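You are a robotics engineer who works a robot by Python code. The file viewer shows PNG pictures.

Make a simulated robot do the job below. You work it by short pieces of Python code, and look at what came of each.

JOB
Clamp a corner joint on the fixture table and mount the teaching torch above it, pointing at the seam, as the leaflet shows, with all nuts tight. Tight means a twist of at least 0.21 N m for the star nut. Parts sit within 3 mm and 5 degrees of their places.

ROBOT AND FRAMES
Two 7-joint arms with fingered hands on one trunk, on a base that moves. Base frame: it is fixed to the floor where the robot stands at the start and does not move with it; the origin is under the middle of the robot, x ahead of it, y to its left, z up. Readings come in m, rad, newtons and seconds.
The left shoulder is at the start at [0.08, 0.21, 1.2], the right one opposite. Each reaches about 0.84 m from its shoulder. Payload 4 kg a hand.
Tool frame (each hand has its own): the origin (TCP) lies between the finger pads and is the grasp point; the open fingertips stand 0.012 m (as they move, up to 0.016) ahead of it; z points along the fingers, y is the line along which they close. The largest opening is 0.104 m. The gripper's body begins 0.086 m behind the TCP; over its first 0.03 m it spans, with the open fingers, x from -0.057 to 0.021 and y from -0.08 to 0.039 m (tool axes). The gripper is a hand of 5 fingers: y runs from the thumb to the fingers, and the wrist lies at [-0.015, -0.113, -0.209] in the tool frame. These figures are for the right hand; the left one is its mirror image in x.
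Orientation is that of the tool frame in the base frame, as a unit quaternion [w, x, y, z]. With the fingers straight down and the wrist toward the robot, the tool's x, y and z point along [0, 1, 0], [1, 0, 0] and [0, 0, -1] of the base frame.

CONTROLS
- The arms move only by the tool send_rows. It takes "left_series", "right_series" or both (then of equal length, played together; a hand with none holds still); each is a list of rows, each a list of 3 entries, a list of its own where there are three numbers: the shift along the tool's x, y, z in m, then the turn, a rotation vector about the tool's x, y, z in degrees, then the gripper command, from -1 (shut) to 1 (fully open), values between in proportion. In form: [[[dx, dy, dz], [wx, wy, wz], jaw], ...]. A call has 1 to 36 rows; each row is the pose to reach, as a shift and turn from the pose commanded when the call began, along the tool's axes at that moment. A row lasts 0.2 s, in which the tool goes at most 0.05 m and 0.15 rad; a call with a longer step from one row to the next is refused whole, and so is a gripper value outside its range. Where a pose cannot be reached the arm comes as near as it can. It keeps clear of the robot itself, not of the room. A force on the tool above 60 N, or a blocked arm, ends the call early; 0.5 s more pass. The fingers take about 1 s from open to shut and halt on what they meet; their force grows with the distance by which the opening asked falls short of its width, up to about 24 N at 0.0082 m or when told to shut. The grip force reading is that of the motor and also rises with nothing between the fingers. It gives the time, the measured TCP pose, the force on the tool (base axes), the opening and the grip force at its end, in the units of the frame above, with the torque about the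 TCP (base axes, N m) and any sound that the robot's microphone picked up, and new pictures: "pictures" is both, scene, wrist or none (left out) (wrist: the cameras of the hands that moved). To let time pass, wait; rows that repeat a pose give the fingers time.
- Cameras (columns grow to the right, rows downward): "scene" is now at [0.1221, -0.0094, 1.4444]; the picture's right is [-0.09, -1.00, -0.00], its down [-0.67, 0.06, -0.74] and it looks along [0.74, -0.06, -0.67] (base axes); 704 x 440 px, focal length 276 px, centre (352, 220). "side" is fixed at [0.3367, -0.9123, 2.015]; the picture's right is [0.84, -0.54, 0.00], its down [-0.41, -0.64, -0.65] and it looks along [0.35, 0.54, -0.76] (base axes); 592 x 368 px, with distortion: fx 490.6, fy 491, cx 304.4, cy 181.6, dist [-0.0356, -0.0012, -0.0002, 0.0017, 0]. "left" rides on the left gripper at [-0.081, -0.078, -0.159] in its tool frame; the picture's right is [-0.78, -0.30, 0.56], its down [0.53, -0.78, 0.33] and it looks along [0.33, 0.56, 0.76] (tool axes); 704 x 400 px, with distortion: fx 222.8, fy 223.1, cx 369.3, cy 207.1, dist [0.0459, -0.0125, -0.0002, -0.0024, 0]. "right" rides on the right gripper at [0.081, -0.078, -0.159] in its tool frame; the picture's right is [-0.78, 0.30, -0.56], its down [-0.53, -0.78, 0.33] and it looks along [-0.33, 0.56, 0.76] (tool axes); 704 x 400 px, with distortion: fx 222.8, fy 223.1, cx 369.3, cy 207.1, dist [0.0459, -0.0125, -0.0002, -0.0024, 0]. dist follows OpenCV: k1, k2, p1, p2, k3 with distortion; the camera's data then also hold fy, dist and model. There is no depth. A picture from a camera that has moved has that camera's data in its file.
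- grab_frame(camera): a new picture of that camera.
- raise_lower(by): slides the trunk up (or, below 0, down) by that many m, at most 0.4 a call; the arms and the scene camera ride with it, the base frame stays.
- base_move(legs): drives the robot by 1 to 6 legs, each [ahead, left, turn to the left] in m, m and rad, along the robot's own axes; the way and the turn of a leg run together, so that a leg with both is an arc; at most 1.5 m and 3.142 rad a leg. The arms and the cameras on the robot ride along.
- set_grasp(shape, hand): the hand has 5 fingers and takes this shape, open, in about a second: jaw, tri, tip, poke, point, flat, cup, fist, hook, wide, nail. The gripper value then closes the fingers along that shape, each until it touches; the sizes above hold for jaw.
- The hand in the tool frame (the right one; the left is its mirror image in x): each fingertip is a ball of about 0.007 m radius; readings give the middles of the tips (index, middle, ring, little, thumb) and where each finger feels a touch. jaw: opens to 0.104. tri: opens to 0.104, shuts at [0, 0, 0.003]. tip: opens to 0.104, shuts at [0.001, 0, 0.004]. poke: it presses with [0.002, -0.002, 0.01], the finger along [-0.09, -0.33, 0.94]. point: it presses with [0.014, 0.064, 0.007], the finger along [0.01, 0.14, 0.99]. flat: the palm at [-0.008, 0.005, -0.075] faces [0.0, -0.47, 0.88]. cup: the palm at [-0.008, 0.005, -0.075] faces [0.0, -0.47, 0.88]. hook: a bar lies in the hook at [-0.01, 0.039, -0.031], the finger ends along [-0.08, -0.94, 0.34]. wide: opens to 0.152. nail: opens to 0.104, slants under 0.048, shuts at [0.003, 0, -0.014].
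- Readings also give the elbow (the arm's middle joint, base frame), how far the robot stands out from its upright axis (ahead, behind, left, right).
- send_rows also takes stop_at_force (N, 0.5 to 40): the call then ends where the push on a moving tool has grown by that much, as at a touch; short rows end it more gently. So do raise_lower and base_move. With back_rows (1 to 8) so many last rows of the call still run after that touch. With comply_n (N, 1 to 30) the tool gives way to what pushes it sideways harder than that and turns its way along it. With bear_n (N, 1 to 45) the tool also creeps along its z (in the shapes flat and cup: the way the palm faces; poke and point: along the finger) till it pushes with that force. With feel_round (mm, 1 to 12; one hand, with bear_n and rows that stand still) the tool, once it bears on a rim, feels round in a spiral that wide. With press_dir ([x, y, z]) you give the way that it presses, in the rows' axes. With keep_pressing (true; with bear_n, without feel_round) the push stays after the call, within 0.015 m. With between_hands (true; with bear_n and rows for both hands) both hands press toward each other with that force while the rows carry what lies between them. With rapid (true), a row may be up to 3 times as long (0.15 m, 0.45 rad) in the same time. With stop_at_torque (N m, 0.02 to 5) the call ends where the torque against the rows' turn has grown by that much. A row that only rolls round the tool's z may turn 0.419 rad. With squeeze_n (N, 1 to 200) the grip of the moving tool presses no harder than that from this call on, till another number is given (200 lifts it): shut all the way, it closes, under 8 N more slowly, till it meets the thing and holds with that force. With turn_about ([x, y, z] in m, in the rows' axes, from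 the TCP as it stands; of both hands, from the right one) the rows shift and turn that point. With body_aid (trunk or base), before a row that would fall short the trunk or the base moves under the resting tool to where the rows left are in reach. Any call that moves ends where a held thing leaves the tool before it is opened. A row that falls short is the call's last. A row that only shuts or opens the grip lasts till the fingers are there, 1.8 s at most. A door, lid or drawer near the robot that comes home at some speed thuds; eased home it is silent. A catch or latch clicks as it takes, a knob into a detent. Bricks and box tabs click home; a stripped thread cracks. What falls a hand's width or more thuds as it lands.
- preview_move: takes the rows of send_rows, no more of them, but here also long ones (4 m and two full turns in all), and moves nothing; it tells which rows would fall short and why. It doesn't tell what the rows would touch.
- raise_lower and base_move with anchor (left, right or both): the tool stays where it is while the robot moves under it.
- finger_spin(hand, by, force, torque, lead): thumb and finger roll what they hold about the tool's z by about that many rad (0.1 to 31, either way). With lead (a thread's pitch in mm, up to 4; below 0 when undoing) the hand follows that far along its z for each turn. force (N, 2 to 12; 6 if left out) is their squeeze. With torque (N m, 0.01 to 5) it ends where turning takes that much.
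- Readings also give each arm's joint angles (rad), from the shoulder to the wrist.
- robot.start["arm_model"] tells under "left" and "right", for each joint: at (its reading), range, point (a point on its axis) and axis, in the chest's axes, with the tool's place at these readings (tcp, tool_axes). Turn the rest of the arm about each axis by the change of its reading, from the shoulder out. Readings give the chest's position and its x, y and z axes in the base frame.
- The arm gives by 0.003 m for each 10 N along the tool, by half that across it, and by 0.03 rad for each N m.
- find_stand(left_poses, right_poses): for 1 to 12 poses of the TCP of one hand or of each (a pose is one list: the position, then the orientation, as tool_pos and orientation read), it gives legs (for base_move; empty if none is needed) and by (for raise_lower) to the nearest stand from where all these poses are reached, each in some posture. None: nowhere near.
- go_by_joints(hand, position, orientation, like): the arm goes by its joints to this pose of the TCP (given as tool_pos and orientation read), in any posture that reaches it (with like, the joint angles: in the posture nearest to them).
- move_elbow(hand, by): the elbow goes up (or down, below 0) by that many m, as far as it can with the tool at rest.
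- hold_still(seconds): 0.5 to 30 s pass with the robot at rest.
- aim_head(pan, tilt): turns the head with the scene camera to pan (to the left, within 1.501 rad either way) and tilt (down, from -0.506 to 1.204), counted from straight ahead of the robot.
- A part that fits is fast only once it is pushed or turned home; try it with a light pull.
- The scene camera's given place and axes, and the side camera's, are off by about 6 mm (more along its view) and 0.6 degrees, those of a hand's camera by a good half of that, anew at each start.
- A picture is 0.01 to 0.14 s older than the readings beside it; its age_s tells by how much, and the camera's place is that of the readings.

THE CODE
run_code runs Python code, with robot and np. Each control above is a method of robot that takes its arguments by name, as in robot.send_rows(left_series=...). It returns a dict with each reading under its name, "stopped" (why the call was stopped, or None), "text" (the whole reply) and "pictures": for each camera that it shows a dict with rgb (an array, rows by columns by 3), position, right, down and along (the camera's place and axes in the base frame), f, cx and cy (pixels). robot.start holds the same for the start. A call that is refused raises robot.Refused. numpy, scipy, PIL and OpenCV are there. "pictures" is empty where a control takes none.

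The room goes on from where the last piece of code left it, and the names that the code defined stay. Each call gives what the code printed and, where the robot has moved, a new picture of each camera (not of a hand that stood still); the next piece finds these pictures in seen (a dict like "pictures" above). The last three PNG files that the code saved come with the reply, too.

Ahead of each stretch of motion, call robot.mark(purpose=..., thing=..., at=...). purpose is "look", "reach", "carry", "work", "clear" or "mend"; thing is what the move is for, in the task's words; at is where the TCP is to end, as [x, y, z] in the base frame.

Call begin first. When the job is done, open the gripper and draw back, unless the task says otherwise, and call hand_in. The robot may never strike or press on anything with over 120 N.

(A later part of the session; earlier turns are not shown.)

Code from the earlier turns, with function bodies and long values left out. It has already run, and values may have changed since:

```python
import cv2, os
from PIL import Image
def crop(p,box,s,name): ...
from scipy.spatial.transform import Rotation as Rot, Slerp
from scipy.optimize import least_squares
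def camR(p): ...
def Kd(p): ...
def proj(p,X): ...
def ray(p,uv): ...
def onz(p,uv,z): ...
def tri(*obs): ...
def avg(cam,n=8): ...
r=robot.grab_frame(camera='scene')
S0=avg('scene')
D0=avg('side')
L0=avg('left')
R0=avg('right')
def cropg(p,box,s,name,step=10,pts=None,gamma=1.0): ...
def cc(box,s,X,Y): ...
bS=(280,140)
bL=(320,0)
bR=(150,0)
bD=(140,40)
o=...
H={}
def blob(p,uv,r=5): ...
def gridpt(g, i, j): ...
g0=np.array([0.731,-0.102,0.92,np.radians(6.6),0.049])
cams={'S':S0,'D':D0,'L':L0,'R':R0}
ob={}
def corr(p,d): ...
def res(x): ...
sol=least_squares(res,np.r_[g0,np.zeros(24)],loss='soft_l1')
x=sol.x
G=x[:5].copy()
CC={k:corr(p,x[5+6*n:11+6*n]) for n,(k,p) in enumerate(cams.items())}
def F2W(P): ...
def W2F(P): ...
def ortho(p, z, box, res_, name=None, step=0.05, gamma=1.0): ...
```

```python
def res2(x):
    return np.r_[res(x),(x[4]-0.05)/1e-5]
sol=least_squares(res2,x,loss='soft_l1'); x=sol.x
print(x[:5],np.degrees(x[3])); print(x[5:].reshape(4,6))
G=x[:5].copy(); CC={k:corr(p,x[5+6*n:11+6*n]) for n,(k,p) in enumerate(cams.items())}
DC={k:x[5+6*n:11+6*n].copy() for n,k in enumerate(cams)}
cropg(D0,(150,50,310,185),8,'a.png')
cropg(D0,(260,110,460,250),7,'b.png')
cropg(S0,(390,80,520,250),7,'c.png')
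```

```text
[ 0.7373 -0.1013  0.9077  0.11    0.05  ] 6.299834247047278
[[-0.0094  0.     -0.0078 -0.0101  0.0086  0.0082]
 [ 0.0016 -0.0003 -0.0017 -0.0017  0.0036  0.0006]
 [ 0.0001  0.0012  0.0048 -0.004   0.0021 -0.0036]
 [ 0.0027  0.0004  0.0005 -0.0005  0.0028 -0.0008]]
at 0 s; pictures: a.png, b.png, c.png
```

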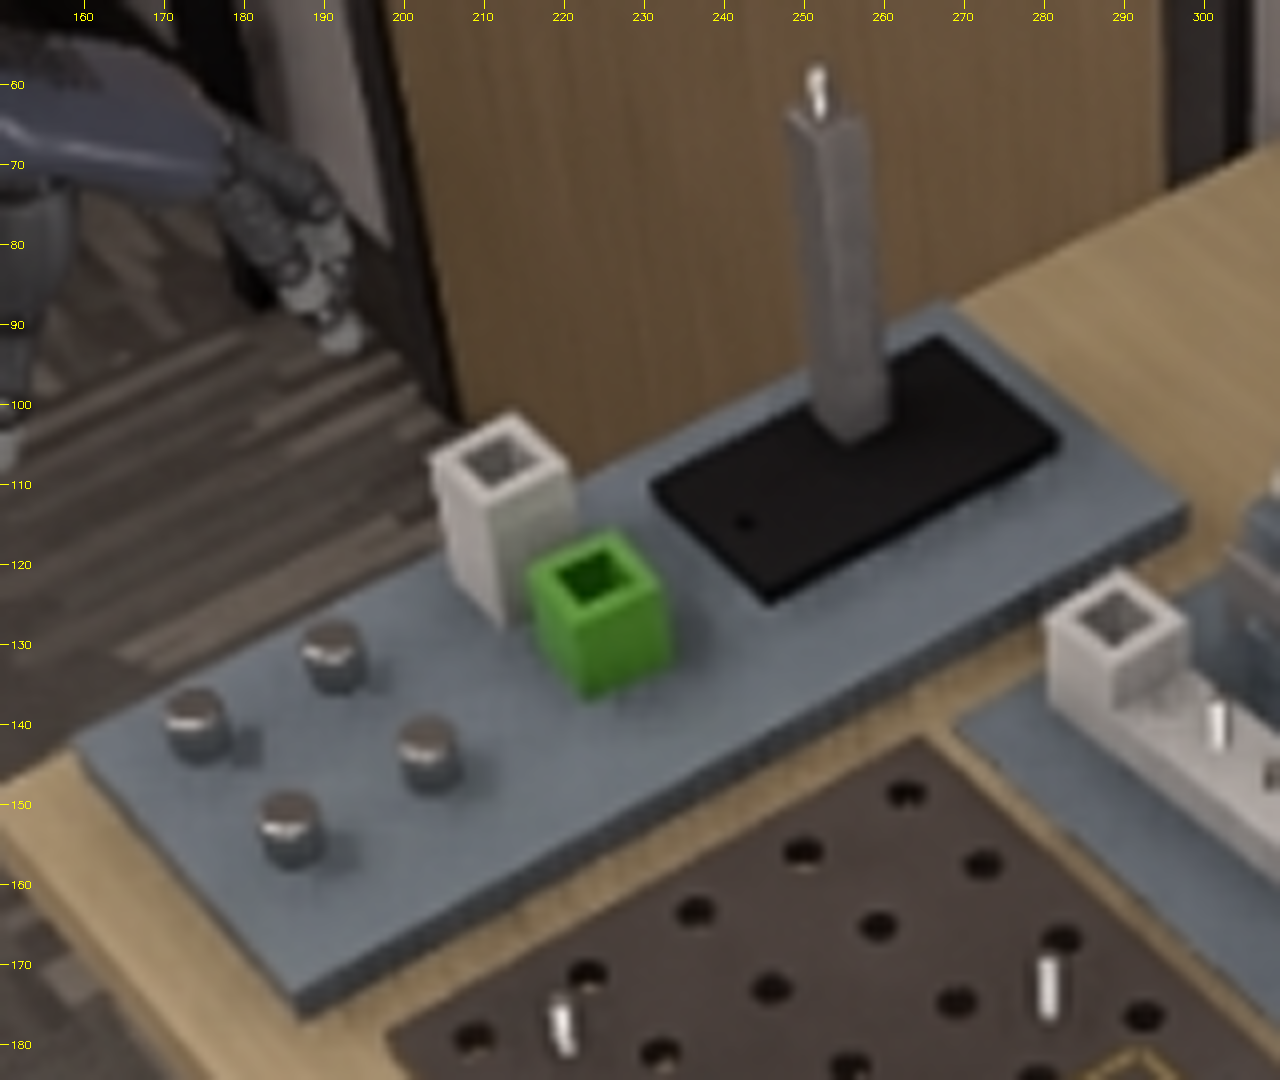

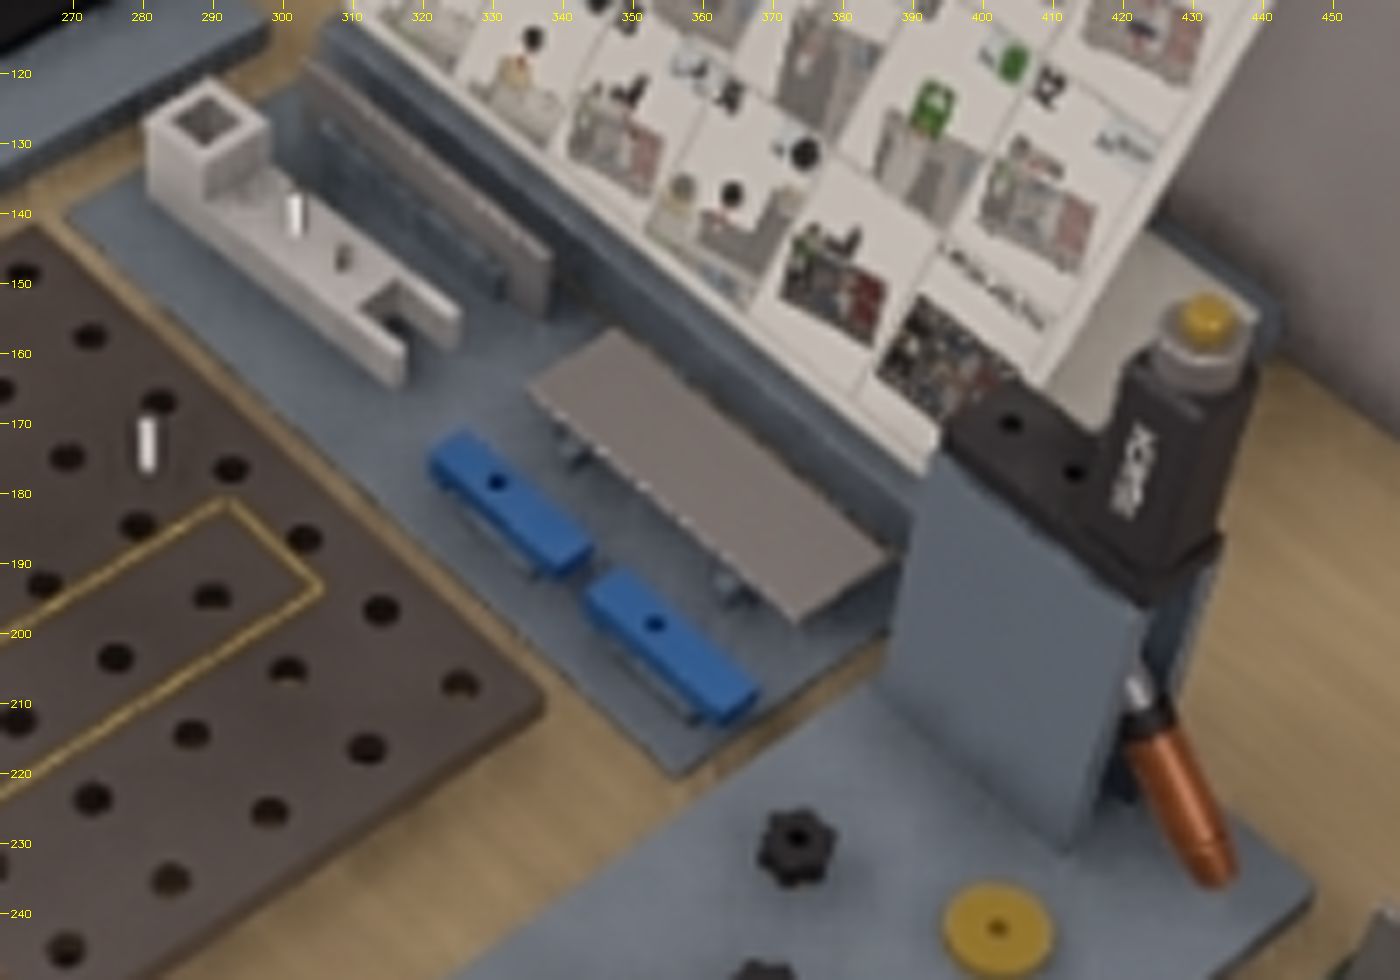

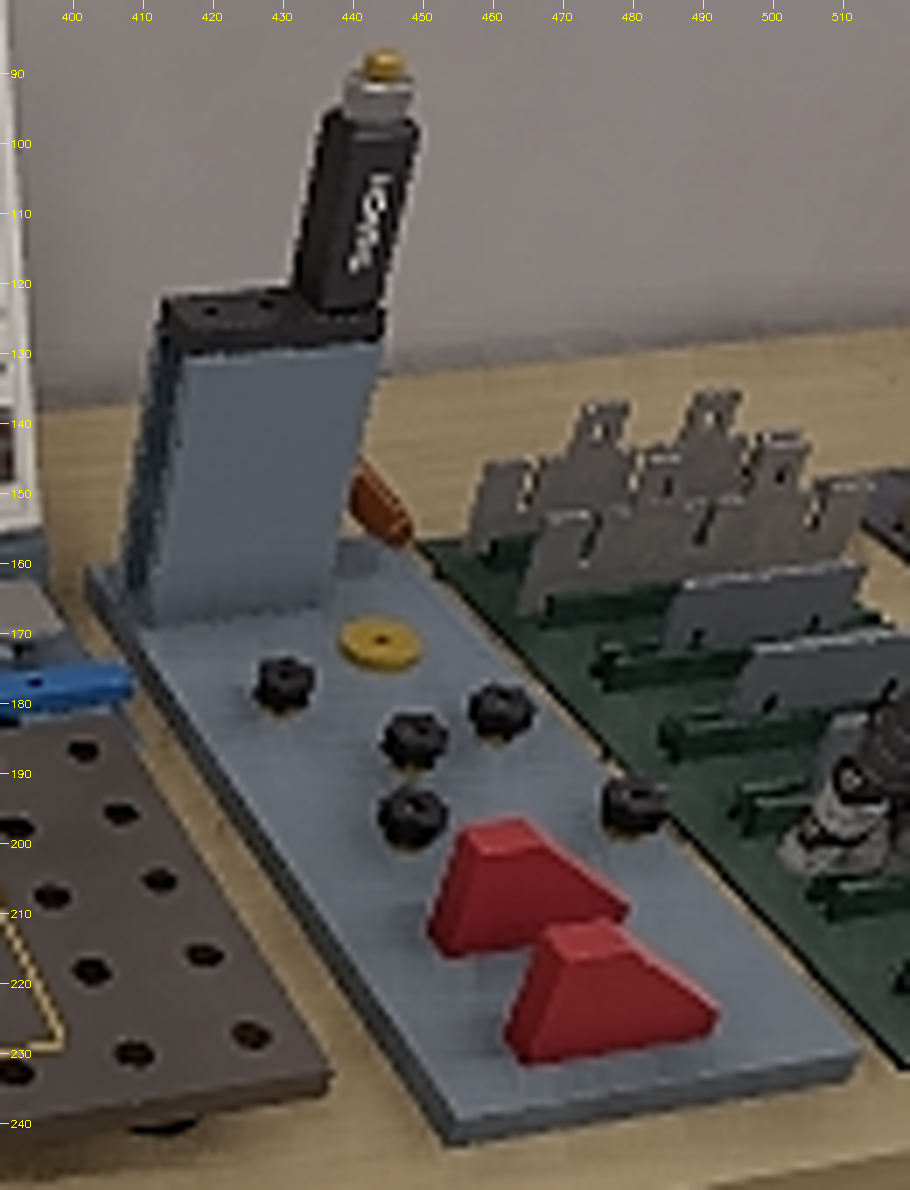

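```python
S,D,L,Rr=CC['S'],CC['D'],CC['L'],CC['R']
def T(name,*obs):
    X,e=tri(*obs); print(name,np.round(W2F(X)*1000,1),[tuple(a) for a in e]); return W2F(X)
Da=lambda X,Y:(D,cc((150,50),8,X,Y)); Db=lambda X,Y:(D,cc((260,110),7,X,Y)); Dc=lambda X,Y:(D,cc((140,40),4,X,Y))
Sa=lambda X,Y:(S,cc((280,140),6,X,Y)); Sc=lambda X,Y:(S,cc((390,80),7,X,Y))
La=lambda X,Y:(L,cc((320,0),4,X,Y)); Ra=lambda X,Y:(Rr,cc((150,0),4,X,Y))
T('pin far right',Da(428,738),La(298,1044))
T('pin near right',Da(289,812),La(353,1152))
T('pin far left',Da(331,641),La(201,1114))
T('green top',Da(594,576),La(193,922))
T('white top',Da(500,461),La(101,970))
T('foot hole',Da(745,523),La(153,855))
T('ltray nr',Da(300,992),La(517,1162))
T('ltray fr',Da(1187,507),La(185,636))
T('arm socket',Db(207,123),Sa(127,228),La(277,617))
T('arm stud top',Db(295,197),Sa(234,214),La(346,553))
T('base plate fl',Db(612,329),Sa(436,163),La(469,379),Ra(595,46))
T('base plate nl',Db(527,386),Sa(453,209),La(517,417),Ra(560,79))
T('base plate nr',Db(800,617),Sa(717,177),La(760,197),Ra(810,290))
T('base plate fr',Db(890,556),Sa(690,138),La(700,166),Ra(830,249))
T('strap1 hole',Db(498,482),Sa(532,245),La(611,402),Ra(590,165))
T('strap2 hole',Db(656,623),Sa(690,225),La(768,266),Ra(745,292))
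T('upright top l',Db(307,62),Sa(103,176),La(230,578))
T('upright top r',Db(551,256),Sa(380,148),La(419,398))
T('washer',Db(998,928),Sc(381,639),Ra(984,486))
T('nut a',Db(797,838),Sc(284,671),La(1054,74),Ra(899,438))
T('nut b',Dc(916,845),Sc(417,727),La(1272,27),Ra(935,540))
T('nut c',Dc(990,889),Sc(503,698),Ra(1003,573))
T('nut d',Dc(824,862),Sc(416,802),La(1341,116),Ra(879,572))
T('nut e',Dc(922,987),Sc(638,792))
T('torch top',Db(1207,316),Sc(384,58))
T('torch hole1',Db(1011,423),Sc(209,311),Ra(1060,119))
T('torch hole2',Db(1074,472),Sc(267,305),Ra(1098,160))
T('torch tip',Db(1217,880),Sc(403,540),Ra(1057,445))
T('red1 top',Dc(737,882),Sc(499,836),Ra(875,620))
T('red2 top',Dc(654,942),Sc(578,939),Ra(855,727))
T('rtray nl',Dc(566,968),Sc(455,1122),Ra(675,775))
T('stud far top',Dc(564,520),Sa(437,304),La(603,554))
T('stud near top',Dc(397,618),Sa(506,495),La(840,750),Ra(85,185))
T('stud col top',Dc(321,540),Sa(289,540),La(625,903))
T('leaf tl',(S,cc((265,60),8,103,168)),(D,cc((295,20),6,308,55)))
T('leaf tr',(S,cc((265,60),8,1000,112)),(D,cc((295,20),6,930,455)))
T('leaf bl',(S,cc((265,60),8,205,860)),(D,cc((295,20),6,85,548)),La(196,577))
T('leaf br',(S,cc((265,60),8,1045,760)),La(678,115),Ra(865,222))
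AM=robot.start['arm_model']
def fk(hand,q,full=False):
    m=AM[hand]; Rm=np.eye(3); t=np.zeros(3); pts=[]
    for i in range(7):
        a=np.array(m['axis'][i]); a/=np.linalg.norm(a); p=np.array(m['point'][i])
        pts.append(Rm@p+t)
        Ri=Rot.from_rotvec(a*(q[i]-m['at'][i])).as_matrix()
        t=Rm@(p-Ri@p)+t; Rm=Rm@Ri
    A=np.array(m['tool_axes'])
    return Rm@np.array(m['tcp'])+t, Rm@A.T, np.array(pts)
print(fk('left',AM['left']['at'])); print(fk('right',np.zeros(7)))
```

```text
pin far right [-24.7 308.4 -12.9] [(np.float64(-0.1), np.float64(0.1)), (np.float64(-0.2), np.float64(-0.2))]
pin near right [-89.8 308.7 -13.2] [(np.float64(-0.3), np.float64(0.2)), (np.float64(-0.2), np.float64(-0.5))]
pin far left [-25.1 383.5 -13.7] [(np.float64(-0.1), np.float64(0.1)), (np.float64(-0.1), np.float64(-0.1))]
green top [ 69.9 325.4   8.2] [(np.float64(-0.0), np.float64(0.0)), (np.float64(-0.1), np.float64(-0.0))]
white top [ 65.  381.6  36.3] [(np.float64(0.1), np.float64(-0.2)), (np.float64(0.2), np.float64(0.2))]
foot hole [155.2 344.2 -23.7] [(np.float64(0.0), np.float64(-0.1)), (np.float64(0.1), np.float64(0.1))]
ltray nr [-129.8  241.4  -33.7] [(np.float64(-0.6), np.float64(0.3)), (np.float64(-0.4), np.float64(-1.0))]
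ltray fr [318.  244.6 -39.2] [(np.float64(-0.0), np.float64(0.1)), (np.float64(-0.1), np.float64(-0.1))]
arm socket [225.7 175.3   0.6] [(np.float64(0.1), np.float64(-0.3)), (np.float64(0.4), np.float64(0.1)), (np.float64(-0.2), np.float64(0.3))]
arm stud top [228.3 113.2  -0.8] [(np.float64(0.1), np.float64(-0.6)), (np.float64(0.2), np.float64(0.3)), (np.float64(0.3), np.float64(0.1))]
base plate fl [302.8 -23.6 -29.4] [(np.float64(0.1), np.float64(-0.1)), (np.float64(-0.1), np.float64(0.5)), (np.float64(0.3), np.float64(-0.1)), (np.float64(0.2), np.float64(-0.9))]
base plate nl [249.2 -23.5 -30.3] [(np.float64(-0.3), np.float64(-0.2)), (np.float64(0.0), np.float64(0.5)), (np.float64(-0.4), np.float64(-0.6)), (np.float64(0.3), np.float64(0.3))]
base plate nr [ 250.6 -196.3  -30.4] [(np.float64(-0.1), np.float64(-0.0)), (np.float64(-0.2), np.float64(0.4)), (np.float64(-0.0), np.float64(-0.9)), (np.float64(0.2), np.float64(0.1))]
base plate fr [ 304.1 -197.1  -30.6] [(np.float64(-0.2), np.float64(0.1)), (np.float64(0.1), np.float64(-0.1)), (np.float64(-0.4), np.float64(0.2)), (np.float64(0.1), np.float64(0.3))]
strap1 hole [200.3 -60.4 -28. ] [(np.float64(-0.0), np.float64(0.0)), (np.float64(-0.3), np.float64(0.1)), (np.float64(0.4), np.float64(-0.0)), (np.float64(0.4), np.float64(-0.1))]
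strap2 hole [ 200.1 -161.6  -27.8] [(np.float64(0.1), np.float64(-0.0)), (np.float64(-0.0), np.float64(0.1)), (np.float64(0.1), np.float64(0.2)), (np.float64(0.2), np.float64(-0.3))]
upright top l [294.6 185.7  -6.4] [(np.float64(0.0), np.float64(-0.6)), (np.float64(0.4), np.float64(0.4)), (np.float64(0.0), np.float64(0.1))]
upright top r [296.7  13.1  -7. ] [(np.float64(0.1), np.float64(-0.1)), (np.float64(0.1), np.float64(-0.2)), (np.float64(0.1), np.float64(0.5))]
washer [ 200.  -358.5  -28.2] [(np.float64(0.0), np.float64(-0.3)), (np.float64(0.0), np.float64(0.3)), (np.float64(0.2), np.float64(-0.1))]
nut a [ 161.2 -282.6  -13.8] [(np.float64(-0.1), np.float64(-0.5)), (np.float64(0.1), np.float64(0.5)), (np.float64(-0.5), np.float64(0.4)), (np.float64(0.6), np.float64(0.1))]
nut b [ 100.5 -325.5  -13.2] [(np.float64(-0.1), np.float64(-0.2)), (np.float64(-0.1), np.float64(0.4)), (np.float64(-0.2), np.float64(-0.0)), (np.float64(0.5), np.float64(-0.0))]
nut c [ 115.6 -380.5  -13.9] [(np.float64(0.0), np.float64(-0.5)), (np.float64(-0.1), np.float64(0.4)), (np.float64(0.4), np.float64(0.1))]
nut d [  43.7 -295.8  -12.4] [(np.float64(-0.2), np.float64(-0.4)), (np.float64(-0.3), np.float64(0.2)), (np.float64(-0.2), np.float64(-0.3)), (np.float64(0.5), np.float64(0.7))]
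nut e [  29.3 -404.6  -12.7] [(np.float64(0.1), np.float64(-0.2)), (np.float64(0.1), np.float64(0.1))]
torch top [ 274.  -329.4  249. ] [(np.float64(0.0), np.float64(-0.5)), (np.float64(0.2), np.float64(0.3))]
torch hole1 [ 274.4 -261.8  132.7] [(np.float64(0.1), np.float64(0.0)), (np.float64(0.1), np.float64(0.2)), (np.float64(0.1), np.float64(-0.5))]
torch hole2 [ 275.1 -293.3  132.4] [(np.float64(0.0), np.float64(-0.1)), (np.float64(-0.0), np.float64(0.3)), (np.float64(0.3), np.float64(-0.2))]
torch tip [ 273.6 -403.4  -12.7] [(np.float64(-0.0), np.float64(-0.2)), (np.float64(-0.1), np.float64(0.0)), (np.float64(0.1), np.float64(0.3))]
red1 top [ -28.1 -287.6   24.5] [(np.float64(-0.3), np.float64(0.0)), (np.float64(-0.8), np.float64(-0.0)), (np.float64(1.1), np.float64(0.7))]
red2 top [ -96.5 -289.    25.3] [(np.float64(0.1), np.float64(0.3)), (np.float64(0.1), np.float64(-0.5)), (np.float64(-0.7), np.float64(0.1))]
rtray nl [-127.1 -236.1  -41.4] [(np.float64(0.3), np.float64(-0.7)), (np.float64(-0.1), np.float64(-0.1)), (np.float64(-0.1), np.float64(1.2))]
stud far top [74.7 23.5 31. ] [(np.float64(0.2), np.float64(-0.4)), (np.float64(0.2), np.float64(0.1)), (np.float64(0.2), np.float64(0.4))]
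stud near top [-74.8  23.9  32. ] [(np.float64(-0.1), np.float64(-0.1)), (np.float64(0.0), np.float64(0.0)), (np.float64(-0.1), np.float64(0.4)), (np.float64(1.0), np.float64(0.2))]
stud col top [-74.7 124.3  24.6] [(np.float64(-0.2), np.float64(0.3)), (np.float64(-0.3), np.float64(-0.2)), (np.float64(-0.0), np.float64(-0.4))]
leaf tl [486.3 208.6 245.4] [(np.float64(0.2), np.float64(0.2)), (np.float64(-0.0), np.float64(-0.3))]
leaf tr [ 486.7 -209.2  244.6] [(np.float64(0.2), np.float64(0.4)), (np.float64(0.0), np.float64(-0.5))]
leaf bl [337.8 209.8 -18.9] [(np.float64(0.3), np.float64(-0.2)), (np.float64(-0.0), np.float64(0.5)), (np.float64(-0.7), np.float64(0.2))]
leaf br [ 335.5 -208.6  -15.2] [(np.float64(0.1), np.float64(0.3)), (np.float64(-0.1), np.float64(-0.0)), (np.float64(0.2), np.float64(-0.3))]
(array([0.5779, 0.0944, 0.0037]), array([[ 0.    ,  1.    ,  0.0043],
       [ 1.    ,  0.    , -0.0013],
       [-0.0013,  0.0043, -1.    ]]), array([[ 0.0763,  0.2115,  0.0701],
       [ 0.0765,  0.2114,  0.0001],
       [ 0.1577,  0.175 , -0.0128],
       [ 0.3429,  0.0868, -0.062 ],
       [ 0.3705,  0.1   ,  0.0311],
       [ 0.4636,  0.1096,  0.2124],
       [ 0.5059,  0.1096,  0.1567]]))
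(array([ 0.0436, -0.1946, -0.8347]), array([[-0.0001,  0.8004, -0.5995],
       [ 1.    , -0.0006, -0.001 ],
       [-0.0012, -0.5995, -0.8004]]), array([[ 0.0762, -0.2085,  0.0706],
       [ 0.0765, -0.2085,  0.0006],
       [ 0.0767, -0.2087, -0.0894],
       [ 0.0574, -0.209 , -0.2995],
       [ 0.0778, -0.2091, -0.3953],
       [ 0.0783, -0.2093, -0.5993],
       [ 0.0784, -0.2094, -0.6693]]))
at 0 s; pictures: none, as the robot has not moved
```

```python
print('robot in F',W2F([0,0,0]))
print('legs',W2F(onz(S,[(283,378),(449,340)],0)))
print('base front from L',onz(L,[(560,385),(600,371),(700,392)],0.25), 'from R',onz(Rr,[(100,337),(20,312),(108,390)],0.25))
print('table edge',W2F(onz(S,[(210,295),(400,262),(600,232)],0.853)))
cropg(S0,(180,230,620,440),3,'a.png',step=20,gamma=0.6)
def quat(R):
    q=Rot.from_matrix(R).as_quat(); q=np.r_[q[3],q[:3]]; return q
def qR(q): return Rot.from_quat([q[1],q[2],q[3],q[0]]).as_matrix()
RD=np.array([[0,1,0],[1,0,0],[0,0,-1.]])
def RF(yaw=0,pitch=0,roll=0):
    # tool orientation in world; yaw about fixture z, pitch: fingers swing ahead (about the hand's x), roll: about the hand's y
    return Rot.from_euler('z',G[3]+np.radians(yaw)).as_matrix()@Rot.from_euler('y',-np.radians(pitch)).as_matrix()@Rot.from_euler('x',np.radians(roll)).as_matrix()@RD
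def pose(p,yaw=0,pitch=0,roll=0): return list(F2W(np.array(p)/1000.))+list(quat(RF(yaw,pitch,roll)))
print(robot.find_stand(left_poses=[pose((-90,383,-20)),pose((-100,-50,10)),pose((230,344,100)),pose((225,120,-20))],right_poses=[pose((275,-110,-30)),pose((-96,-290,10)),pose((275,-330,200)),pose((-75,24,30))]))
```

```text
robot in F [-0.7218  0.1816 -0.9077]
legs [[-0.0832  0.3979 -0.9077]
 [-0.0802 -0.4641 -0.9077]]
base front from L [[ 0.2879  0.0835  0.25  ]
 [ 0.2968 -0.0389  0.25  ]
 [ 0.2021 -0.2114  0.25  ]] from R [[ 0.271  -0.1338  0.25  ]
 [ 0.2717  0.0357  0.25  ]
 [ 0.1756 -0.2291  0.25  ]]
table edge [[-0.1627  0.4348 -0.0547]
 [-0.1623 -0.0592 -0.0547]
 [-0.1793 -0.6957 -0.0547]]
{'stopped': None, 'text': 'legs: [[0.45, 0.0, 0.0]]\nby: 0.1', 'legs': [[0.45, 0.0, 0.0]], 'by': 0.1, 'pictures': {}}
at 0 s; pictures: scene, side, a.png
```

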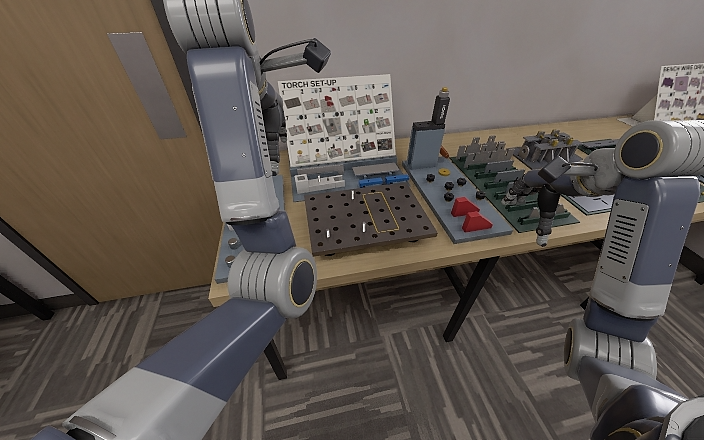

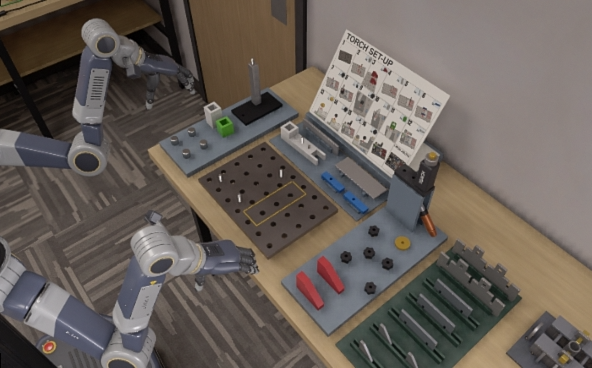

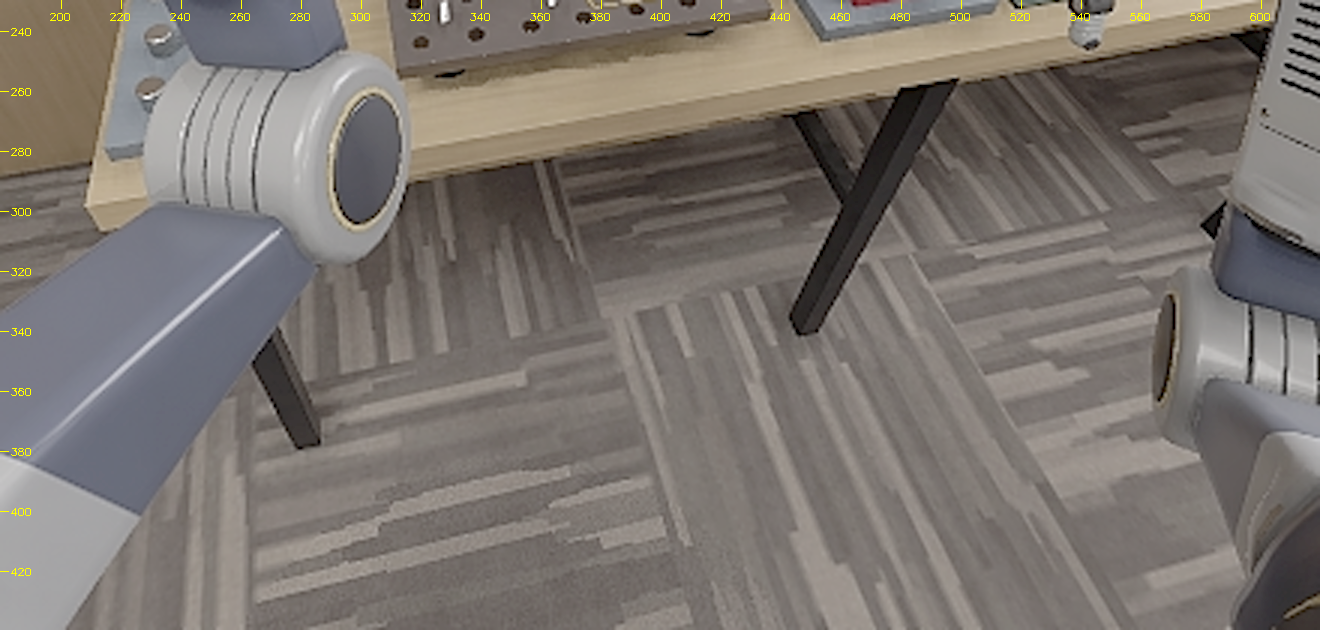

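```python
ST=robot.start
def brief(r,hands=('left','right')):
    global ST
    ST=r
    print('t',r['t'],'stopped:',r['stopped'])
    for h in hands:
        if h+'_tool_pos' in r:
            R=Rot.from_euler('z',-G[3]).as_matrix()@qR(r[h+'_orientation'])@RD.T
            print(' ',h,'F',np.round(W2F(r[h+'_tool_pos'])*1000,1),'ypr',np.round(Rot.from_matrix(R).as_euler('ZYX',degrees=True)*[1,-1,1],1),'f',r[h+'_force'],'tq',r[h+'_wrist_torque'],'w',r[h+'_grip_width'],'gf',r[h+'_gripper_force'],'q',r[h+'_joint angles'])
    known=('t:','left_','right_','trunk travel','robot x','stands out','chest','head pan')
    for l in r['text'].split('\n'):
        if not l.startswith(known) or 'touch' in l: print('  >',l)
tgt=F2W([-0.42,0,0])[:2]-np.array([0.0016,0.0004]); th=G[3]+0.001
al=Rot.from_euler('z',-th/2).as_matrix()[:2,:2]@tgt
robot.mark(purpose='reach',thing='fixture table',at=list(F2W([0.165,0.092,0.37])))
r=robot.raise_lower(by=0.08)
r=robot.base_move(legs=[[float(al[0]),float(al[1]),float(th)]])
print(r['text']); brief(r)
print(W2F(list(r['robot x, y, heading'][:2])+[0]))
```

```text
t: 3.8
left_tool_pos: [0.8831, 0.0053, 1.2802]
left_orientation: [-0.002, 0.668, 0.744, 0.0]
left_force: [0.5, -0.3, 0.1]
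left_wrist_torque: [0.02, 0.02, -0.03]
left_grip_width: 0.1038
left_gripper_force: 0.0
left_shape: jaw
left_fingertips: [[-0.0062, 0.0579, 0.0027], [0.0111, 0.0585, 0.0035], [0.028, 0.06, 0.0001], [0.0426, 0.057, -0.0185], [-0.0004, -0.059, 0.0028]]
left_joint angles: [-0.421, 1.426, 0.239, 1.311, -0.469, -2.026, -0.054]
left_elbow: [0.6435, -0.0236, 1.2199]
right_tool_pos: [0.8322, -0.4684, 1.1632]
right_orientation: [-0.003, 0.668, 0.744, 0.0]
right_force: [-0.3, -1.0, 0.7]
right_wrist_torque: [0.0, 0.01, 0.0]
right_grip_width: 0.1038
right_gripper_force: 0.1
right_shape: jaw
right_fingertips: [[0.0063, 0.057, 0.0035], [-0.0109, 0.0596, 0.0036], [-0.0275, 0.0596, 0.0], [-0.043, 0.0565, -0.0188], [0.0, -0.0589, 0.0027]]
right_joint angles: [0.81, 1.0, -0.316, 1.772, 0.665, -2.025, -0.037]
right_elbow: [0.5937, -0.5142, 1.0986]
trunk travel left (down, up): [-0.654, 0.186]
robot x, y, heading: [0.3083, -0.15, 0.107]
stands out: [0.663, 0.27, 0.292, 0.46]
chest position: [0.3175, -0.1514, 1.2796]
chest axes: [[0.9941, 0.1087, -0.0058], [-0.1087, 0.9941, 0.0026], [0.006, -0.0019, 1.0]]
head pan, tilt: [-0.087, 0.728]
t 3.8 stopped: None
  left F [156.6  90.  372.5] ypr [-0.1 -0.2  0.2] f [0.5, -0.3, 0.1] tq [0.02, 0.02, -0.03] w 0.1038 gf 0.0 q [-0.421, 1.426, 0.239, 1.311, -0.469, -2.026, -0.054]
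  right F [  54.  -375.3  255.5] ypr [-0.1 -0.2  0.3] f [-0.3, -1.0, 0.7] tq [0.0, 0.01, 0.0] w 0.1038 gf 0.1 q [0.81, 1.0, -0.316, 1.772, 0.665, -2.025, -0.037]
[-0.4318 -0.0013 -0.9077]
at 4 s; pictures: scene, right, left, side
```

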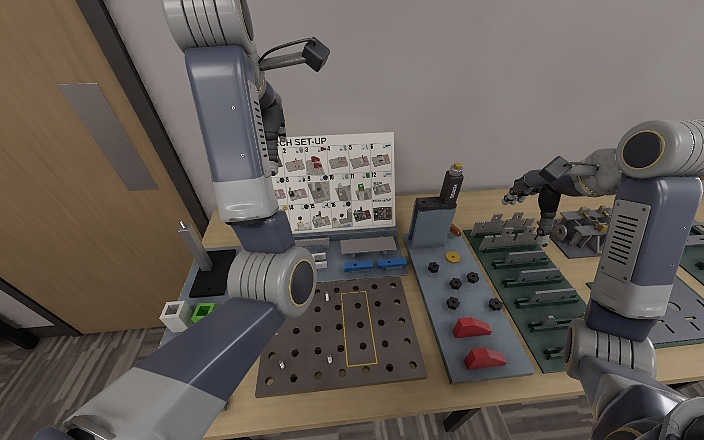

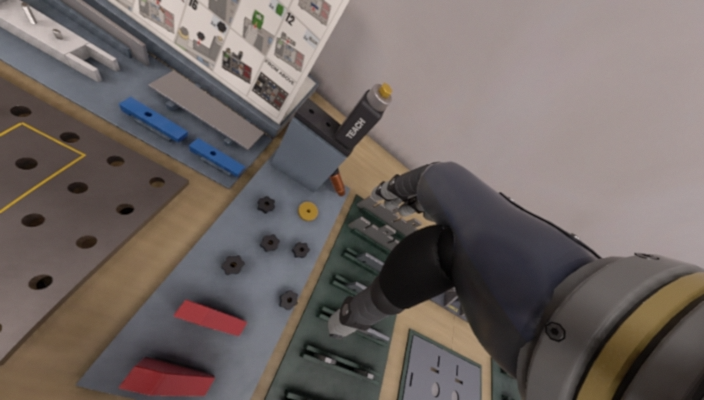

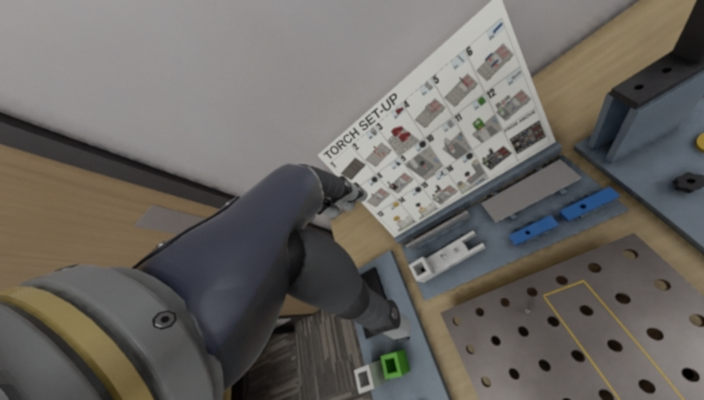

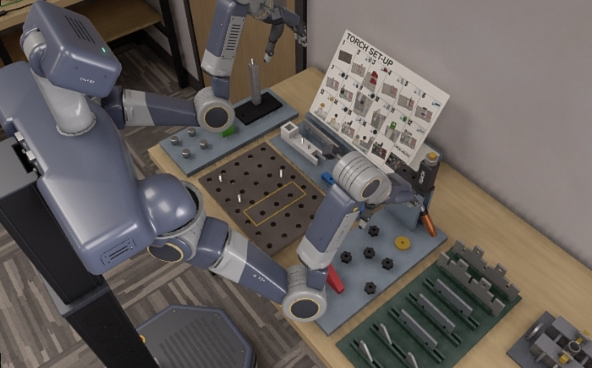

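```python
S1=avg('scene'); L1=avg('left'); R1=avg('right')
CAMT={}
for h,p in (('left',L1),('right',R1)):
    Rt=qR(ST[h+'_orientation']); CAMT[h]=(Rt.T@(p['position']-ST[h+'_tool_pos']),Rt.T@camR(p))
print(CAMT)
def camat(h,pos,R):
    q=dict(L1 if h=='left' else R1); q['position']=pos+R@CAMT[h][0]; q['right'],q['down'],q['along']=(R@CAMT[h][1]).T; return q
mask=np.zeros((400,704),np.uint8)
cv2.fillPoly(mask,[np.array([(0,270),(130,258),(280,158),(330,160),(375,185),(350,230),(420,320),(415,345),(350,345),(290,305),(230,400),(0,400)])],1)
o_=np.array([0.337,0.209,-0.017]); ev=np.array([0.149,0,0.262]); eu=np.array([0,-0.418,0])
nrm=np.cross(eu,ev); nrm/=np.linalg.norm(nrm); nrm*=-np.sign(nrm[0])
uu,vv=np.meshgrid(np.linspace(0.05,0.95,6),np.linspace(0.08,0.82,4)); LP=o_+uu.reshape(-1,1)*eu+vv.reshape(-1,1)*ev
HP=np.array([[x_,y_,z_] for x_ in(-0.024,0.058) for y_ in (-0.068,0.074) for z_ in (-0.129,0.011)]+[[-0.1,-0.078,-0.159],[0.015,-0.113,-0.209]])
def ik(h,pos,R,q0=None,w=0.02):
    Rc=np.array(ST['chest axes']).T; pc=np.array(ST['chest position'])
    pl=Rc.T@(pos-pc); Rl=Rc.T@R; q0=np.array(ST[h+'_joint angles']) if q0 is None else q0
    rg=np.array(AM[h]['range'])
    def f(q):
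        p,Rq,_=fk(h,q); return np.r_[(p-pl)*10,Rot.from_matrix(Rl.T@Rq).as_rotvec(),w*0.1*(q-q0)]
    s=least_squares(f,np.clip(q0,rg[:,0]+.01,rg[:,1]-.01),bounds=(rg[:,0],rg[:,1]))
    return s.x,np.linalg.norm(s.fun[:6])
def score(v):
    pos=F2W(v[:3]); R=RF(*v[3:]); q=camat('left',pos,R)
    hp=W2F(pos+HP@R.T); cl=((hp-o_)@nrm).min()
    if cl<0.04 or hp[:,2].min()<0.07: return -1
    if (hp[:,1].max()>0.28) : return -1
    Xc=(F2W(LP)-q['position'])@camR(q)
    if (Xc[:,2]<0.03).any() or (np.hypot(Xc[:,0],Xc[:,1])>1.8*Xc[:,2]).any(): return -1
    a=proj(q,F2W(LP)); b=proj(q,F2W(LP+eu/418))-a; c=proj(q,F2W(LP+ev/301))-a
    ins=(a[:,0]>8)&(a[:,0]<696)&(a[:,1]>8)&(a[:,1]<392)
    ins&=mask[np.clip(a[:,1],0,399).astype(int),np.clip(a[:,0],0,703).astype(int)]==0
    sv=np.linalg.svd(np.stack([b,c],-1),compute_uv=False)[:,1]
    return (np.minimum(sv,1.5)*ins).mean()+0.5*ins.mean()
rng=np.random.default_rng(0); best=[]
for i in range(20000):
    v=np.r_[rng.uniform([0.15,-0.1,0.08],[0.4,0.25,0.3]),rng.uniform([-50,-10,-40],[60,60,40])]
    best.append((score(v),v))
best.sort(key=lambda t:-t[0])
for s_,v in best[:8]:
    for it in range(600):
        v2=v+rng.normal(size=6)*[.006,.006,.006,2,2,2]; s2=score(v2)
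        if s2>s_: s_,v=s2,v2
    print(round(s_,3),v,ik('left',F2W(v[:3]),RF(*v[3:])))
```

```text
{'left': (array([-0.0808, -0.0788, -0.1591]), array([[-0.7771,  0.533 ,  0.3346],
       [-0.2947, -0.778 ,  0.5549],
       [ 0.5561,  0.3326,  0.7617]])), 'right': (array([ 0.0816, -0.0781, -0.1571]), array([[-0.7758, -0.5353, -0.3341],
       [ 0.2965, -0.7766,  0.5559],
       [-0.557 ,  0.3322,  0.7611]]))}
1.321 [  0.3665   0.0894   0.2391 -43.3631  18.2524  34.7318] (array([-0.2362,  1.1486,  0.1863,  0.8751, -0.0169, -0.8977, -0.8152]), np.float64(8.80090087526891e-06))
1.405 [  0.4095   0.0099   0.3044 -53.2831   1.834   43.1138] (array([-0.3043,  1.6919,  0.2531,  0.0349, -0.3533, -0.6946, -0.8548]), np.float64(0.0697394496388207))
1.321 [  0.386    0.1197   0.2454 -49.9266  20.6043  33.4671] (array([-0.1659,  1.2299,  0.3451,  0.7449,  0.182 , -0.8977, -1.1463]), np.float64(1.1913834360683779e-05))
1.377 [  0.3984   0.1024   0.2909 -52.021   15.2338  35.9242] (array([-0.1782,  1.4231,  0.3381,  0.5476,  0.0413, -0.9173, -1.1169]), np.float64(1.0996180911773132e-05))
1.294 [  0.3729   0.1712   0.2335 -46.0843  27.8848  25.5607] (array([-0.1047,  1.1714,  0.5076,  0.826 ,  0.3282, -0.9822, -1.2524]), np.float64(1.2976016976617776e-05))
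1.234 [  0.2291   0.0962   0.1547  27.5525  23.4305 -21.4597] (array([-0.547 ,  0.6024,  0.3556,  1.5468, -0.5247, -1.0279,  0.666 ]), np.float64(1.0390619942453679e-05))
1.259 [  0.3336   0.1521   0.2212 -16.7466  31.1736   5.817 ] (array([-0.2205,  0.9733,  0.406 ,  1.1483,  0.0915, -0.9388, -0.5373]), np.float64(9.358717585869173e-06))
1.366 [  0.3911   0.096    0.2955 -51.6098  14.5883  37.2193] (array([-0.1995,  1.3926,  0.2918,  0.6207,  0.0237, -0.943 , -1.0707]), np.float64(9.794488417435888e-06))
at 4 s; pictures: none, as the robot has not moved
```

```python
from scipy.interpolate import PchipInterpolator
JAW={'left':1.0,'right':1.0}
def cur(h): return np.array(ST[h+'_tool_pos']),qR(ST[h+'_orientation'])
def curF(h): return W2F(ST[h+'_tool_pos'])*1000
def W(p): return F2W(np.array(p,float)/1000.)
def jw(width): return float(np.clip(width/52.-1,-1,1))   # width in mm
def plan(h,wps,v=0.2,wv=0.6,blend=0.03,n=None,ease=True,start=None):
    # wps: list of (pos mm in F, R or None, jaw or None); returns list of (pos,R,jaw), one per 0.2 s
    p0,R0_=cur(h) if start is None else start
    Ps=[p0];Rs=[R0_];Js=[JAW[h]]
    for w in wps:
        Ps.append(Ps[-1] if w[0] is None else W(w[0])); Rs.append(w[1] if len(w)>1 and w[1] is not None else Rs[-1]); Js.append(w[2] if len(w)>2 and w[2] is not None else Js[-1])
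    Ps=np.array(Ps); RR=Rot.from_matrix(np.array(Rs))
    dt=[max(np.linalg.norm(Ps[i+1]-Ps[i])/v,(RR[i].inv()*RR[i+1]).magnitude()/wv,abs(Js[i+1]-Js[i])/2.0,1e-3) for i in range(len(wps))]
    ts=np.r_[0,np.cumsum(dt)]; Tt=ts[-1]; N=600; tt=np.linspace(0,Tt,N)
    P=np.stack([np.interp(tt,ts,Ps[:,k]) for k in range(3)],1); Q=Slerp(ts,RR)(np.clip(tt,0,Tt)).as_quat(); J=np.interp(tt,ts,Js)
    for i in range(1,N):
        if Q[i]@Q[i-1]<0: Q[i]*=-1
    k=int(min(blend/v/Tt*N,N/4))
    if k>0 and len(wps)>1:
        def sm(A):
            A2=np.r_[2*A[0]-A[k:0:-1],A,2*A[-1]-A[-2:-k-2:-1]]
            return np.stack([np.convolve(A2[:,c],np.ones(2*k+1)/(2*k+1),'valid') for c in range(A.shape[1])],1)
        P=sm(P); Q=sm(Q)
    ta=min(0.4,Tt) if ease else 0
    if n is None: n=max(1,int(np.ceil((Tt+ta)/0.2)))
    u=np.linspace(0,1,2001); a=max(ta/(Tt+ta),1e-6); vel=np.minimum(1,np.minimum(u,1-u)/a+1e-9); s=np.cumsum(vel); s=(s-s[0])/(s[-1]-s[0])
    out=[]
    for i in range(1,n+1):
        f=np.interp(i/n,u,s)*(N-1); g=lambda A:np.array([np.interp(f,np.arange(N),A[:,c]) for c in range(A.shape[1])])
        out.append((g(P),Rot.from_quat(g(Q)).as_matrix(),float(np.interp(f,np.arange(N),J))))
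    return out
def rows(h,pl):
    p0,R0_=cur(h)
    return [[[float(a) for a in R0_.T@(p-p0)],[float(a) for a in Rot.from_matrix(R0_.T@R).as_rotvec(degrees=True)],float(np.clip(j,-1,1))] for p,R,j in pl]
def prev(h,wps,**k):
    pl=plan(h,wps,**k); print(len(pl),robot.preview_move(**{h+'_series':rows(h,pl)})['text'])
def send(h,pl,quiet=False,**kw):
    global ST
    r=robot.send_rows(**{h+'_series':rows(h,pl)},**kw); JAW[h]=pl[-1][2]
    if quiet: ST=r
    else: brief(r,(h,))
    return r
def go(h,wps,v=0.2,wv=0.6,blend=0.03,hold=0,check=True,**kw):
    pl=plan(h,wps,v,wv,blend); pl+= [pl[-1]]*hold
    assert len(pl)<=36,len(pl)
    if check:
        t=robot.preview_move(**{h+'_series':rows(h,pl)})['text']
        if 'short' in t and 'no row' not in t.lower() and 'none' not in t.lower()[:30]: raise RuntimeError(t)
    return send(h,pl,**kw)
def mark(purpose,thing,p): robot.mark(purpose=purpose,thing=thing,at=[float(a) for a in W(p)])
v=np.array([0.34,0.13,0.23,-30,25,18.]); s_=score(v); print(s_)
for it in range(1500):
    v2=v+rng.normal(size=6)*[.004,.004,.004,0,2,2]; s2=score(v2)
    if s2>s_ and v2[0]<0.365: s_,v=s2,v2
print(s_,v)
prev('left',[(v[:3]*1000,RF(*v[3:]))])
```

```text
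1.0856012280538905
1.2396319721139293 [  0.3423   0.1427   0.2263 -30.      26.2571  14.9526]
9 every row is in reach
left fingertips at the last pose, as now bent (base frame): [[1.106, 0.053, 1.157], [1.112, 0.069, 1.16], [1.116, 0.084, 1.168], [1.108, 0.098, 1.187], [1.011, 0.101, 1.107]]
at 4 s; pictures: scene, side
```

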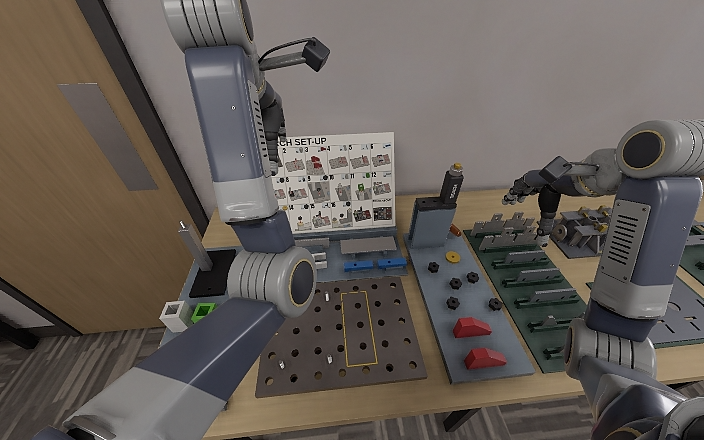

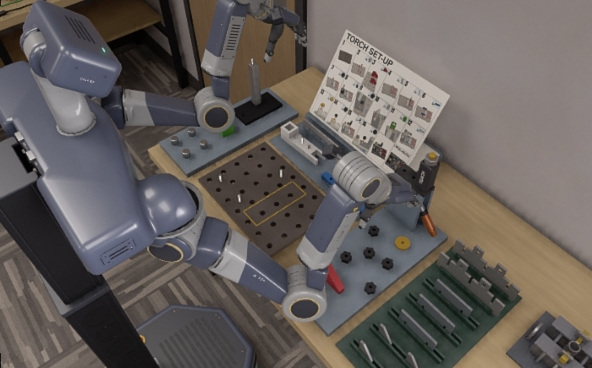

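```python
def go(h,wps,v=0.2,wv=0.6,blend=0.03,hold=0,check=True,**kw):
    pl=plan(h,wps,v,wv,blend); pl+= [pl[-1]]*hold
    assert len(pl)<=36,len(pl)
    if check:
        t=robot.preview_move(**{h+'_series':rows(h,pl)})['text']
        if 'every row is in reach' not in t: raise RuntimeError(t)
    return send(h,pl,**kw)
mark('look','leaflet',v[:3]*1000)
go('left',[(v[:3]*1000,RF(*v[3:]))])
L2=avg('left',16); ST2=ST
def leaf(p,sc=4,name=None,box=(0,1,0,1)):
    us=np.linspace(box[0],box[1],int(418*sc*(box[1]-box[0]))); vs=np.linspace(box[3],box[2],int(301*sc*(box[3]-box[2])))
    U,V=np.meshgrid(us,vs); P=F2W(o_+U.reshape(-1,1)*eu+V.reshape(-1,1)*ev)
    uv=proj(p,P).reshape(U.shape+(2,)).astype(np.float32)
    im=cv2.remap(p['rgb'],uv[...,0],uv[...,1],cv2.INTER_LANCZOS4)
    if name: Image.fromarray(im).save(name)
    return im
def sharp(p,s=1.0,a=1.5):
    q=dict(p); f=p['rgb'].astype(np.float32); q['rgb']=np.clip(f+a*(f-cv2.GaussianBlur(f,(0,0),s)),0,255).astype(np.uint8); return q
leaf(sharp(L2),3.6,'a.png',(-0.03,1.03,-0.02,1.02))
```

```text
t 6.7 stopped: None
  left F [339.5 143.7 226.5] ypr [-29.7  26.4  15.1] f [0.6, -1.0, 0.8] tq [0.03, -0.02, -0.02] w 0.1038 gf 0.0 q [-0.178, 1.044, 0.346, 1.066, 0.147, -1.019, -0.731]
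  > left joints allow a turn about the tool's z of: [1.047, -1.92]
at 7 s; pictures: scene, left, side, a.png
```

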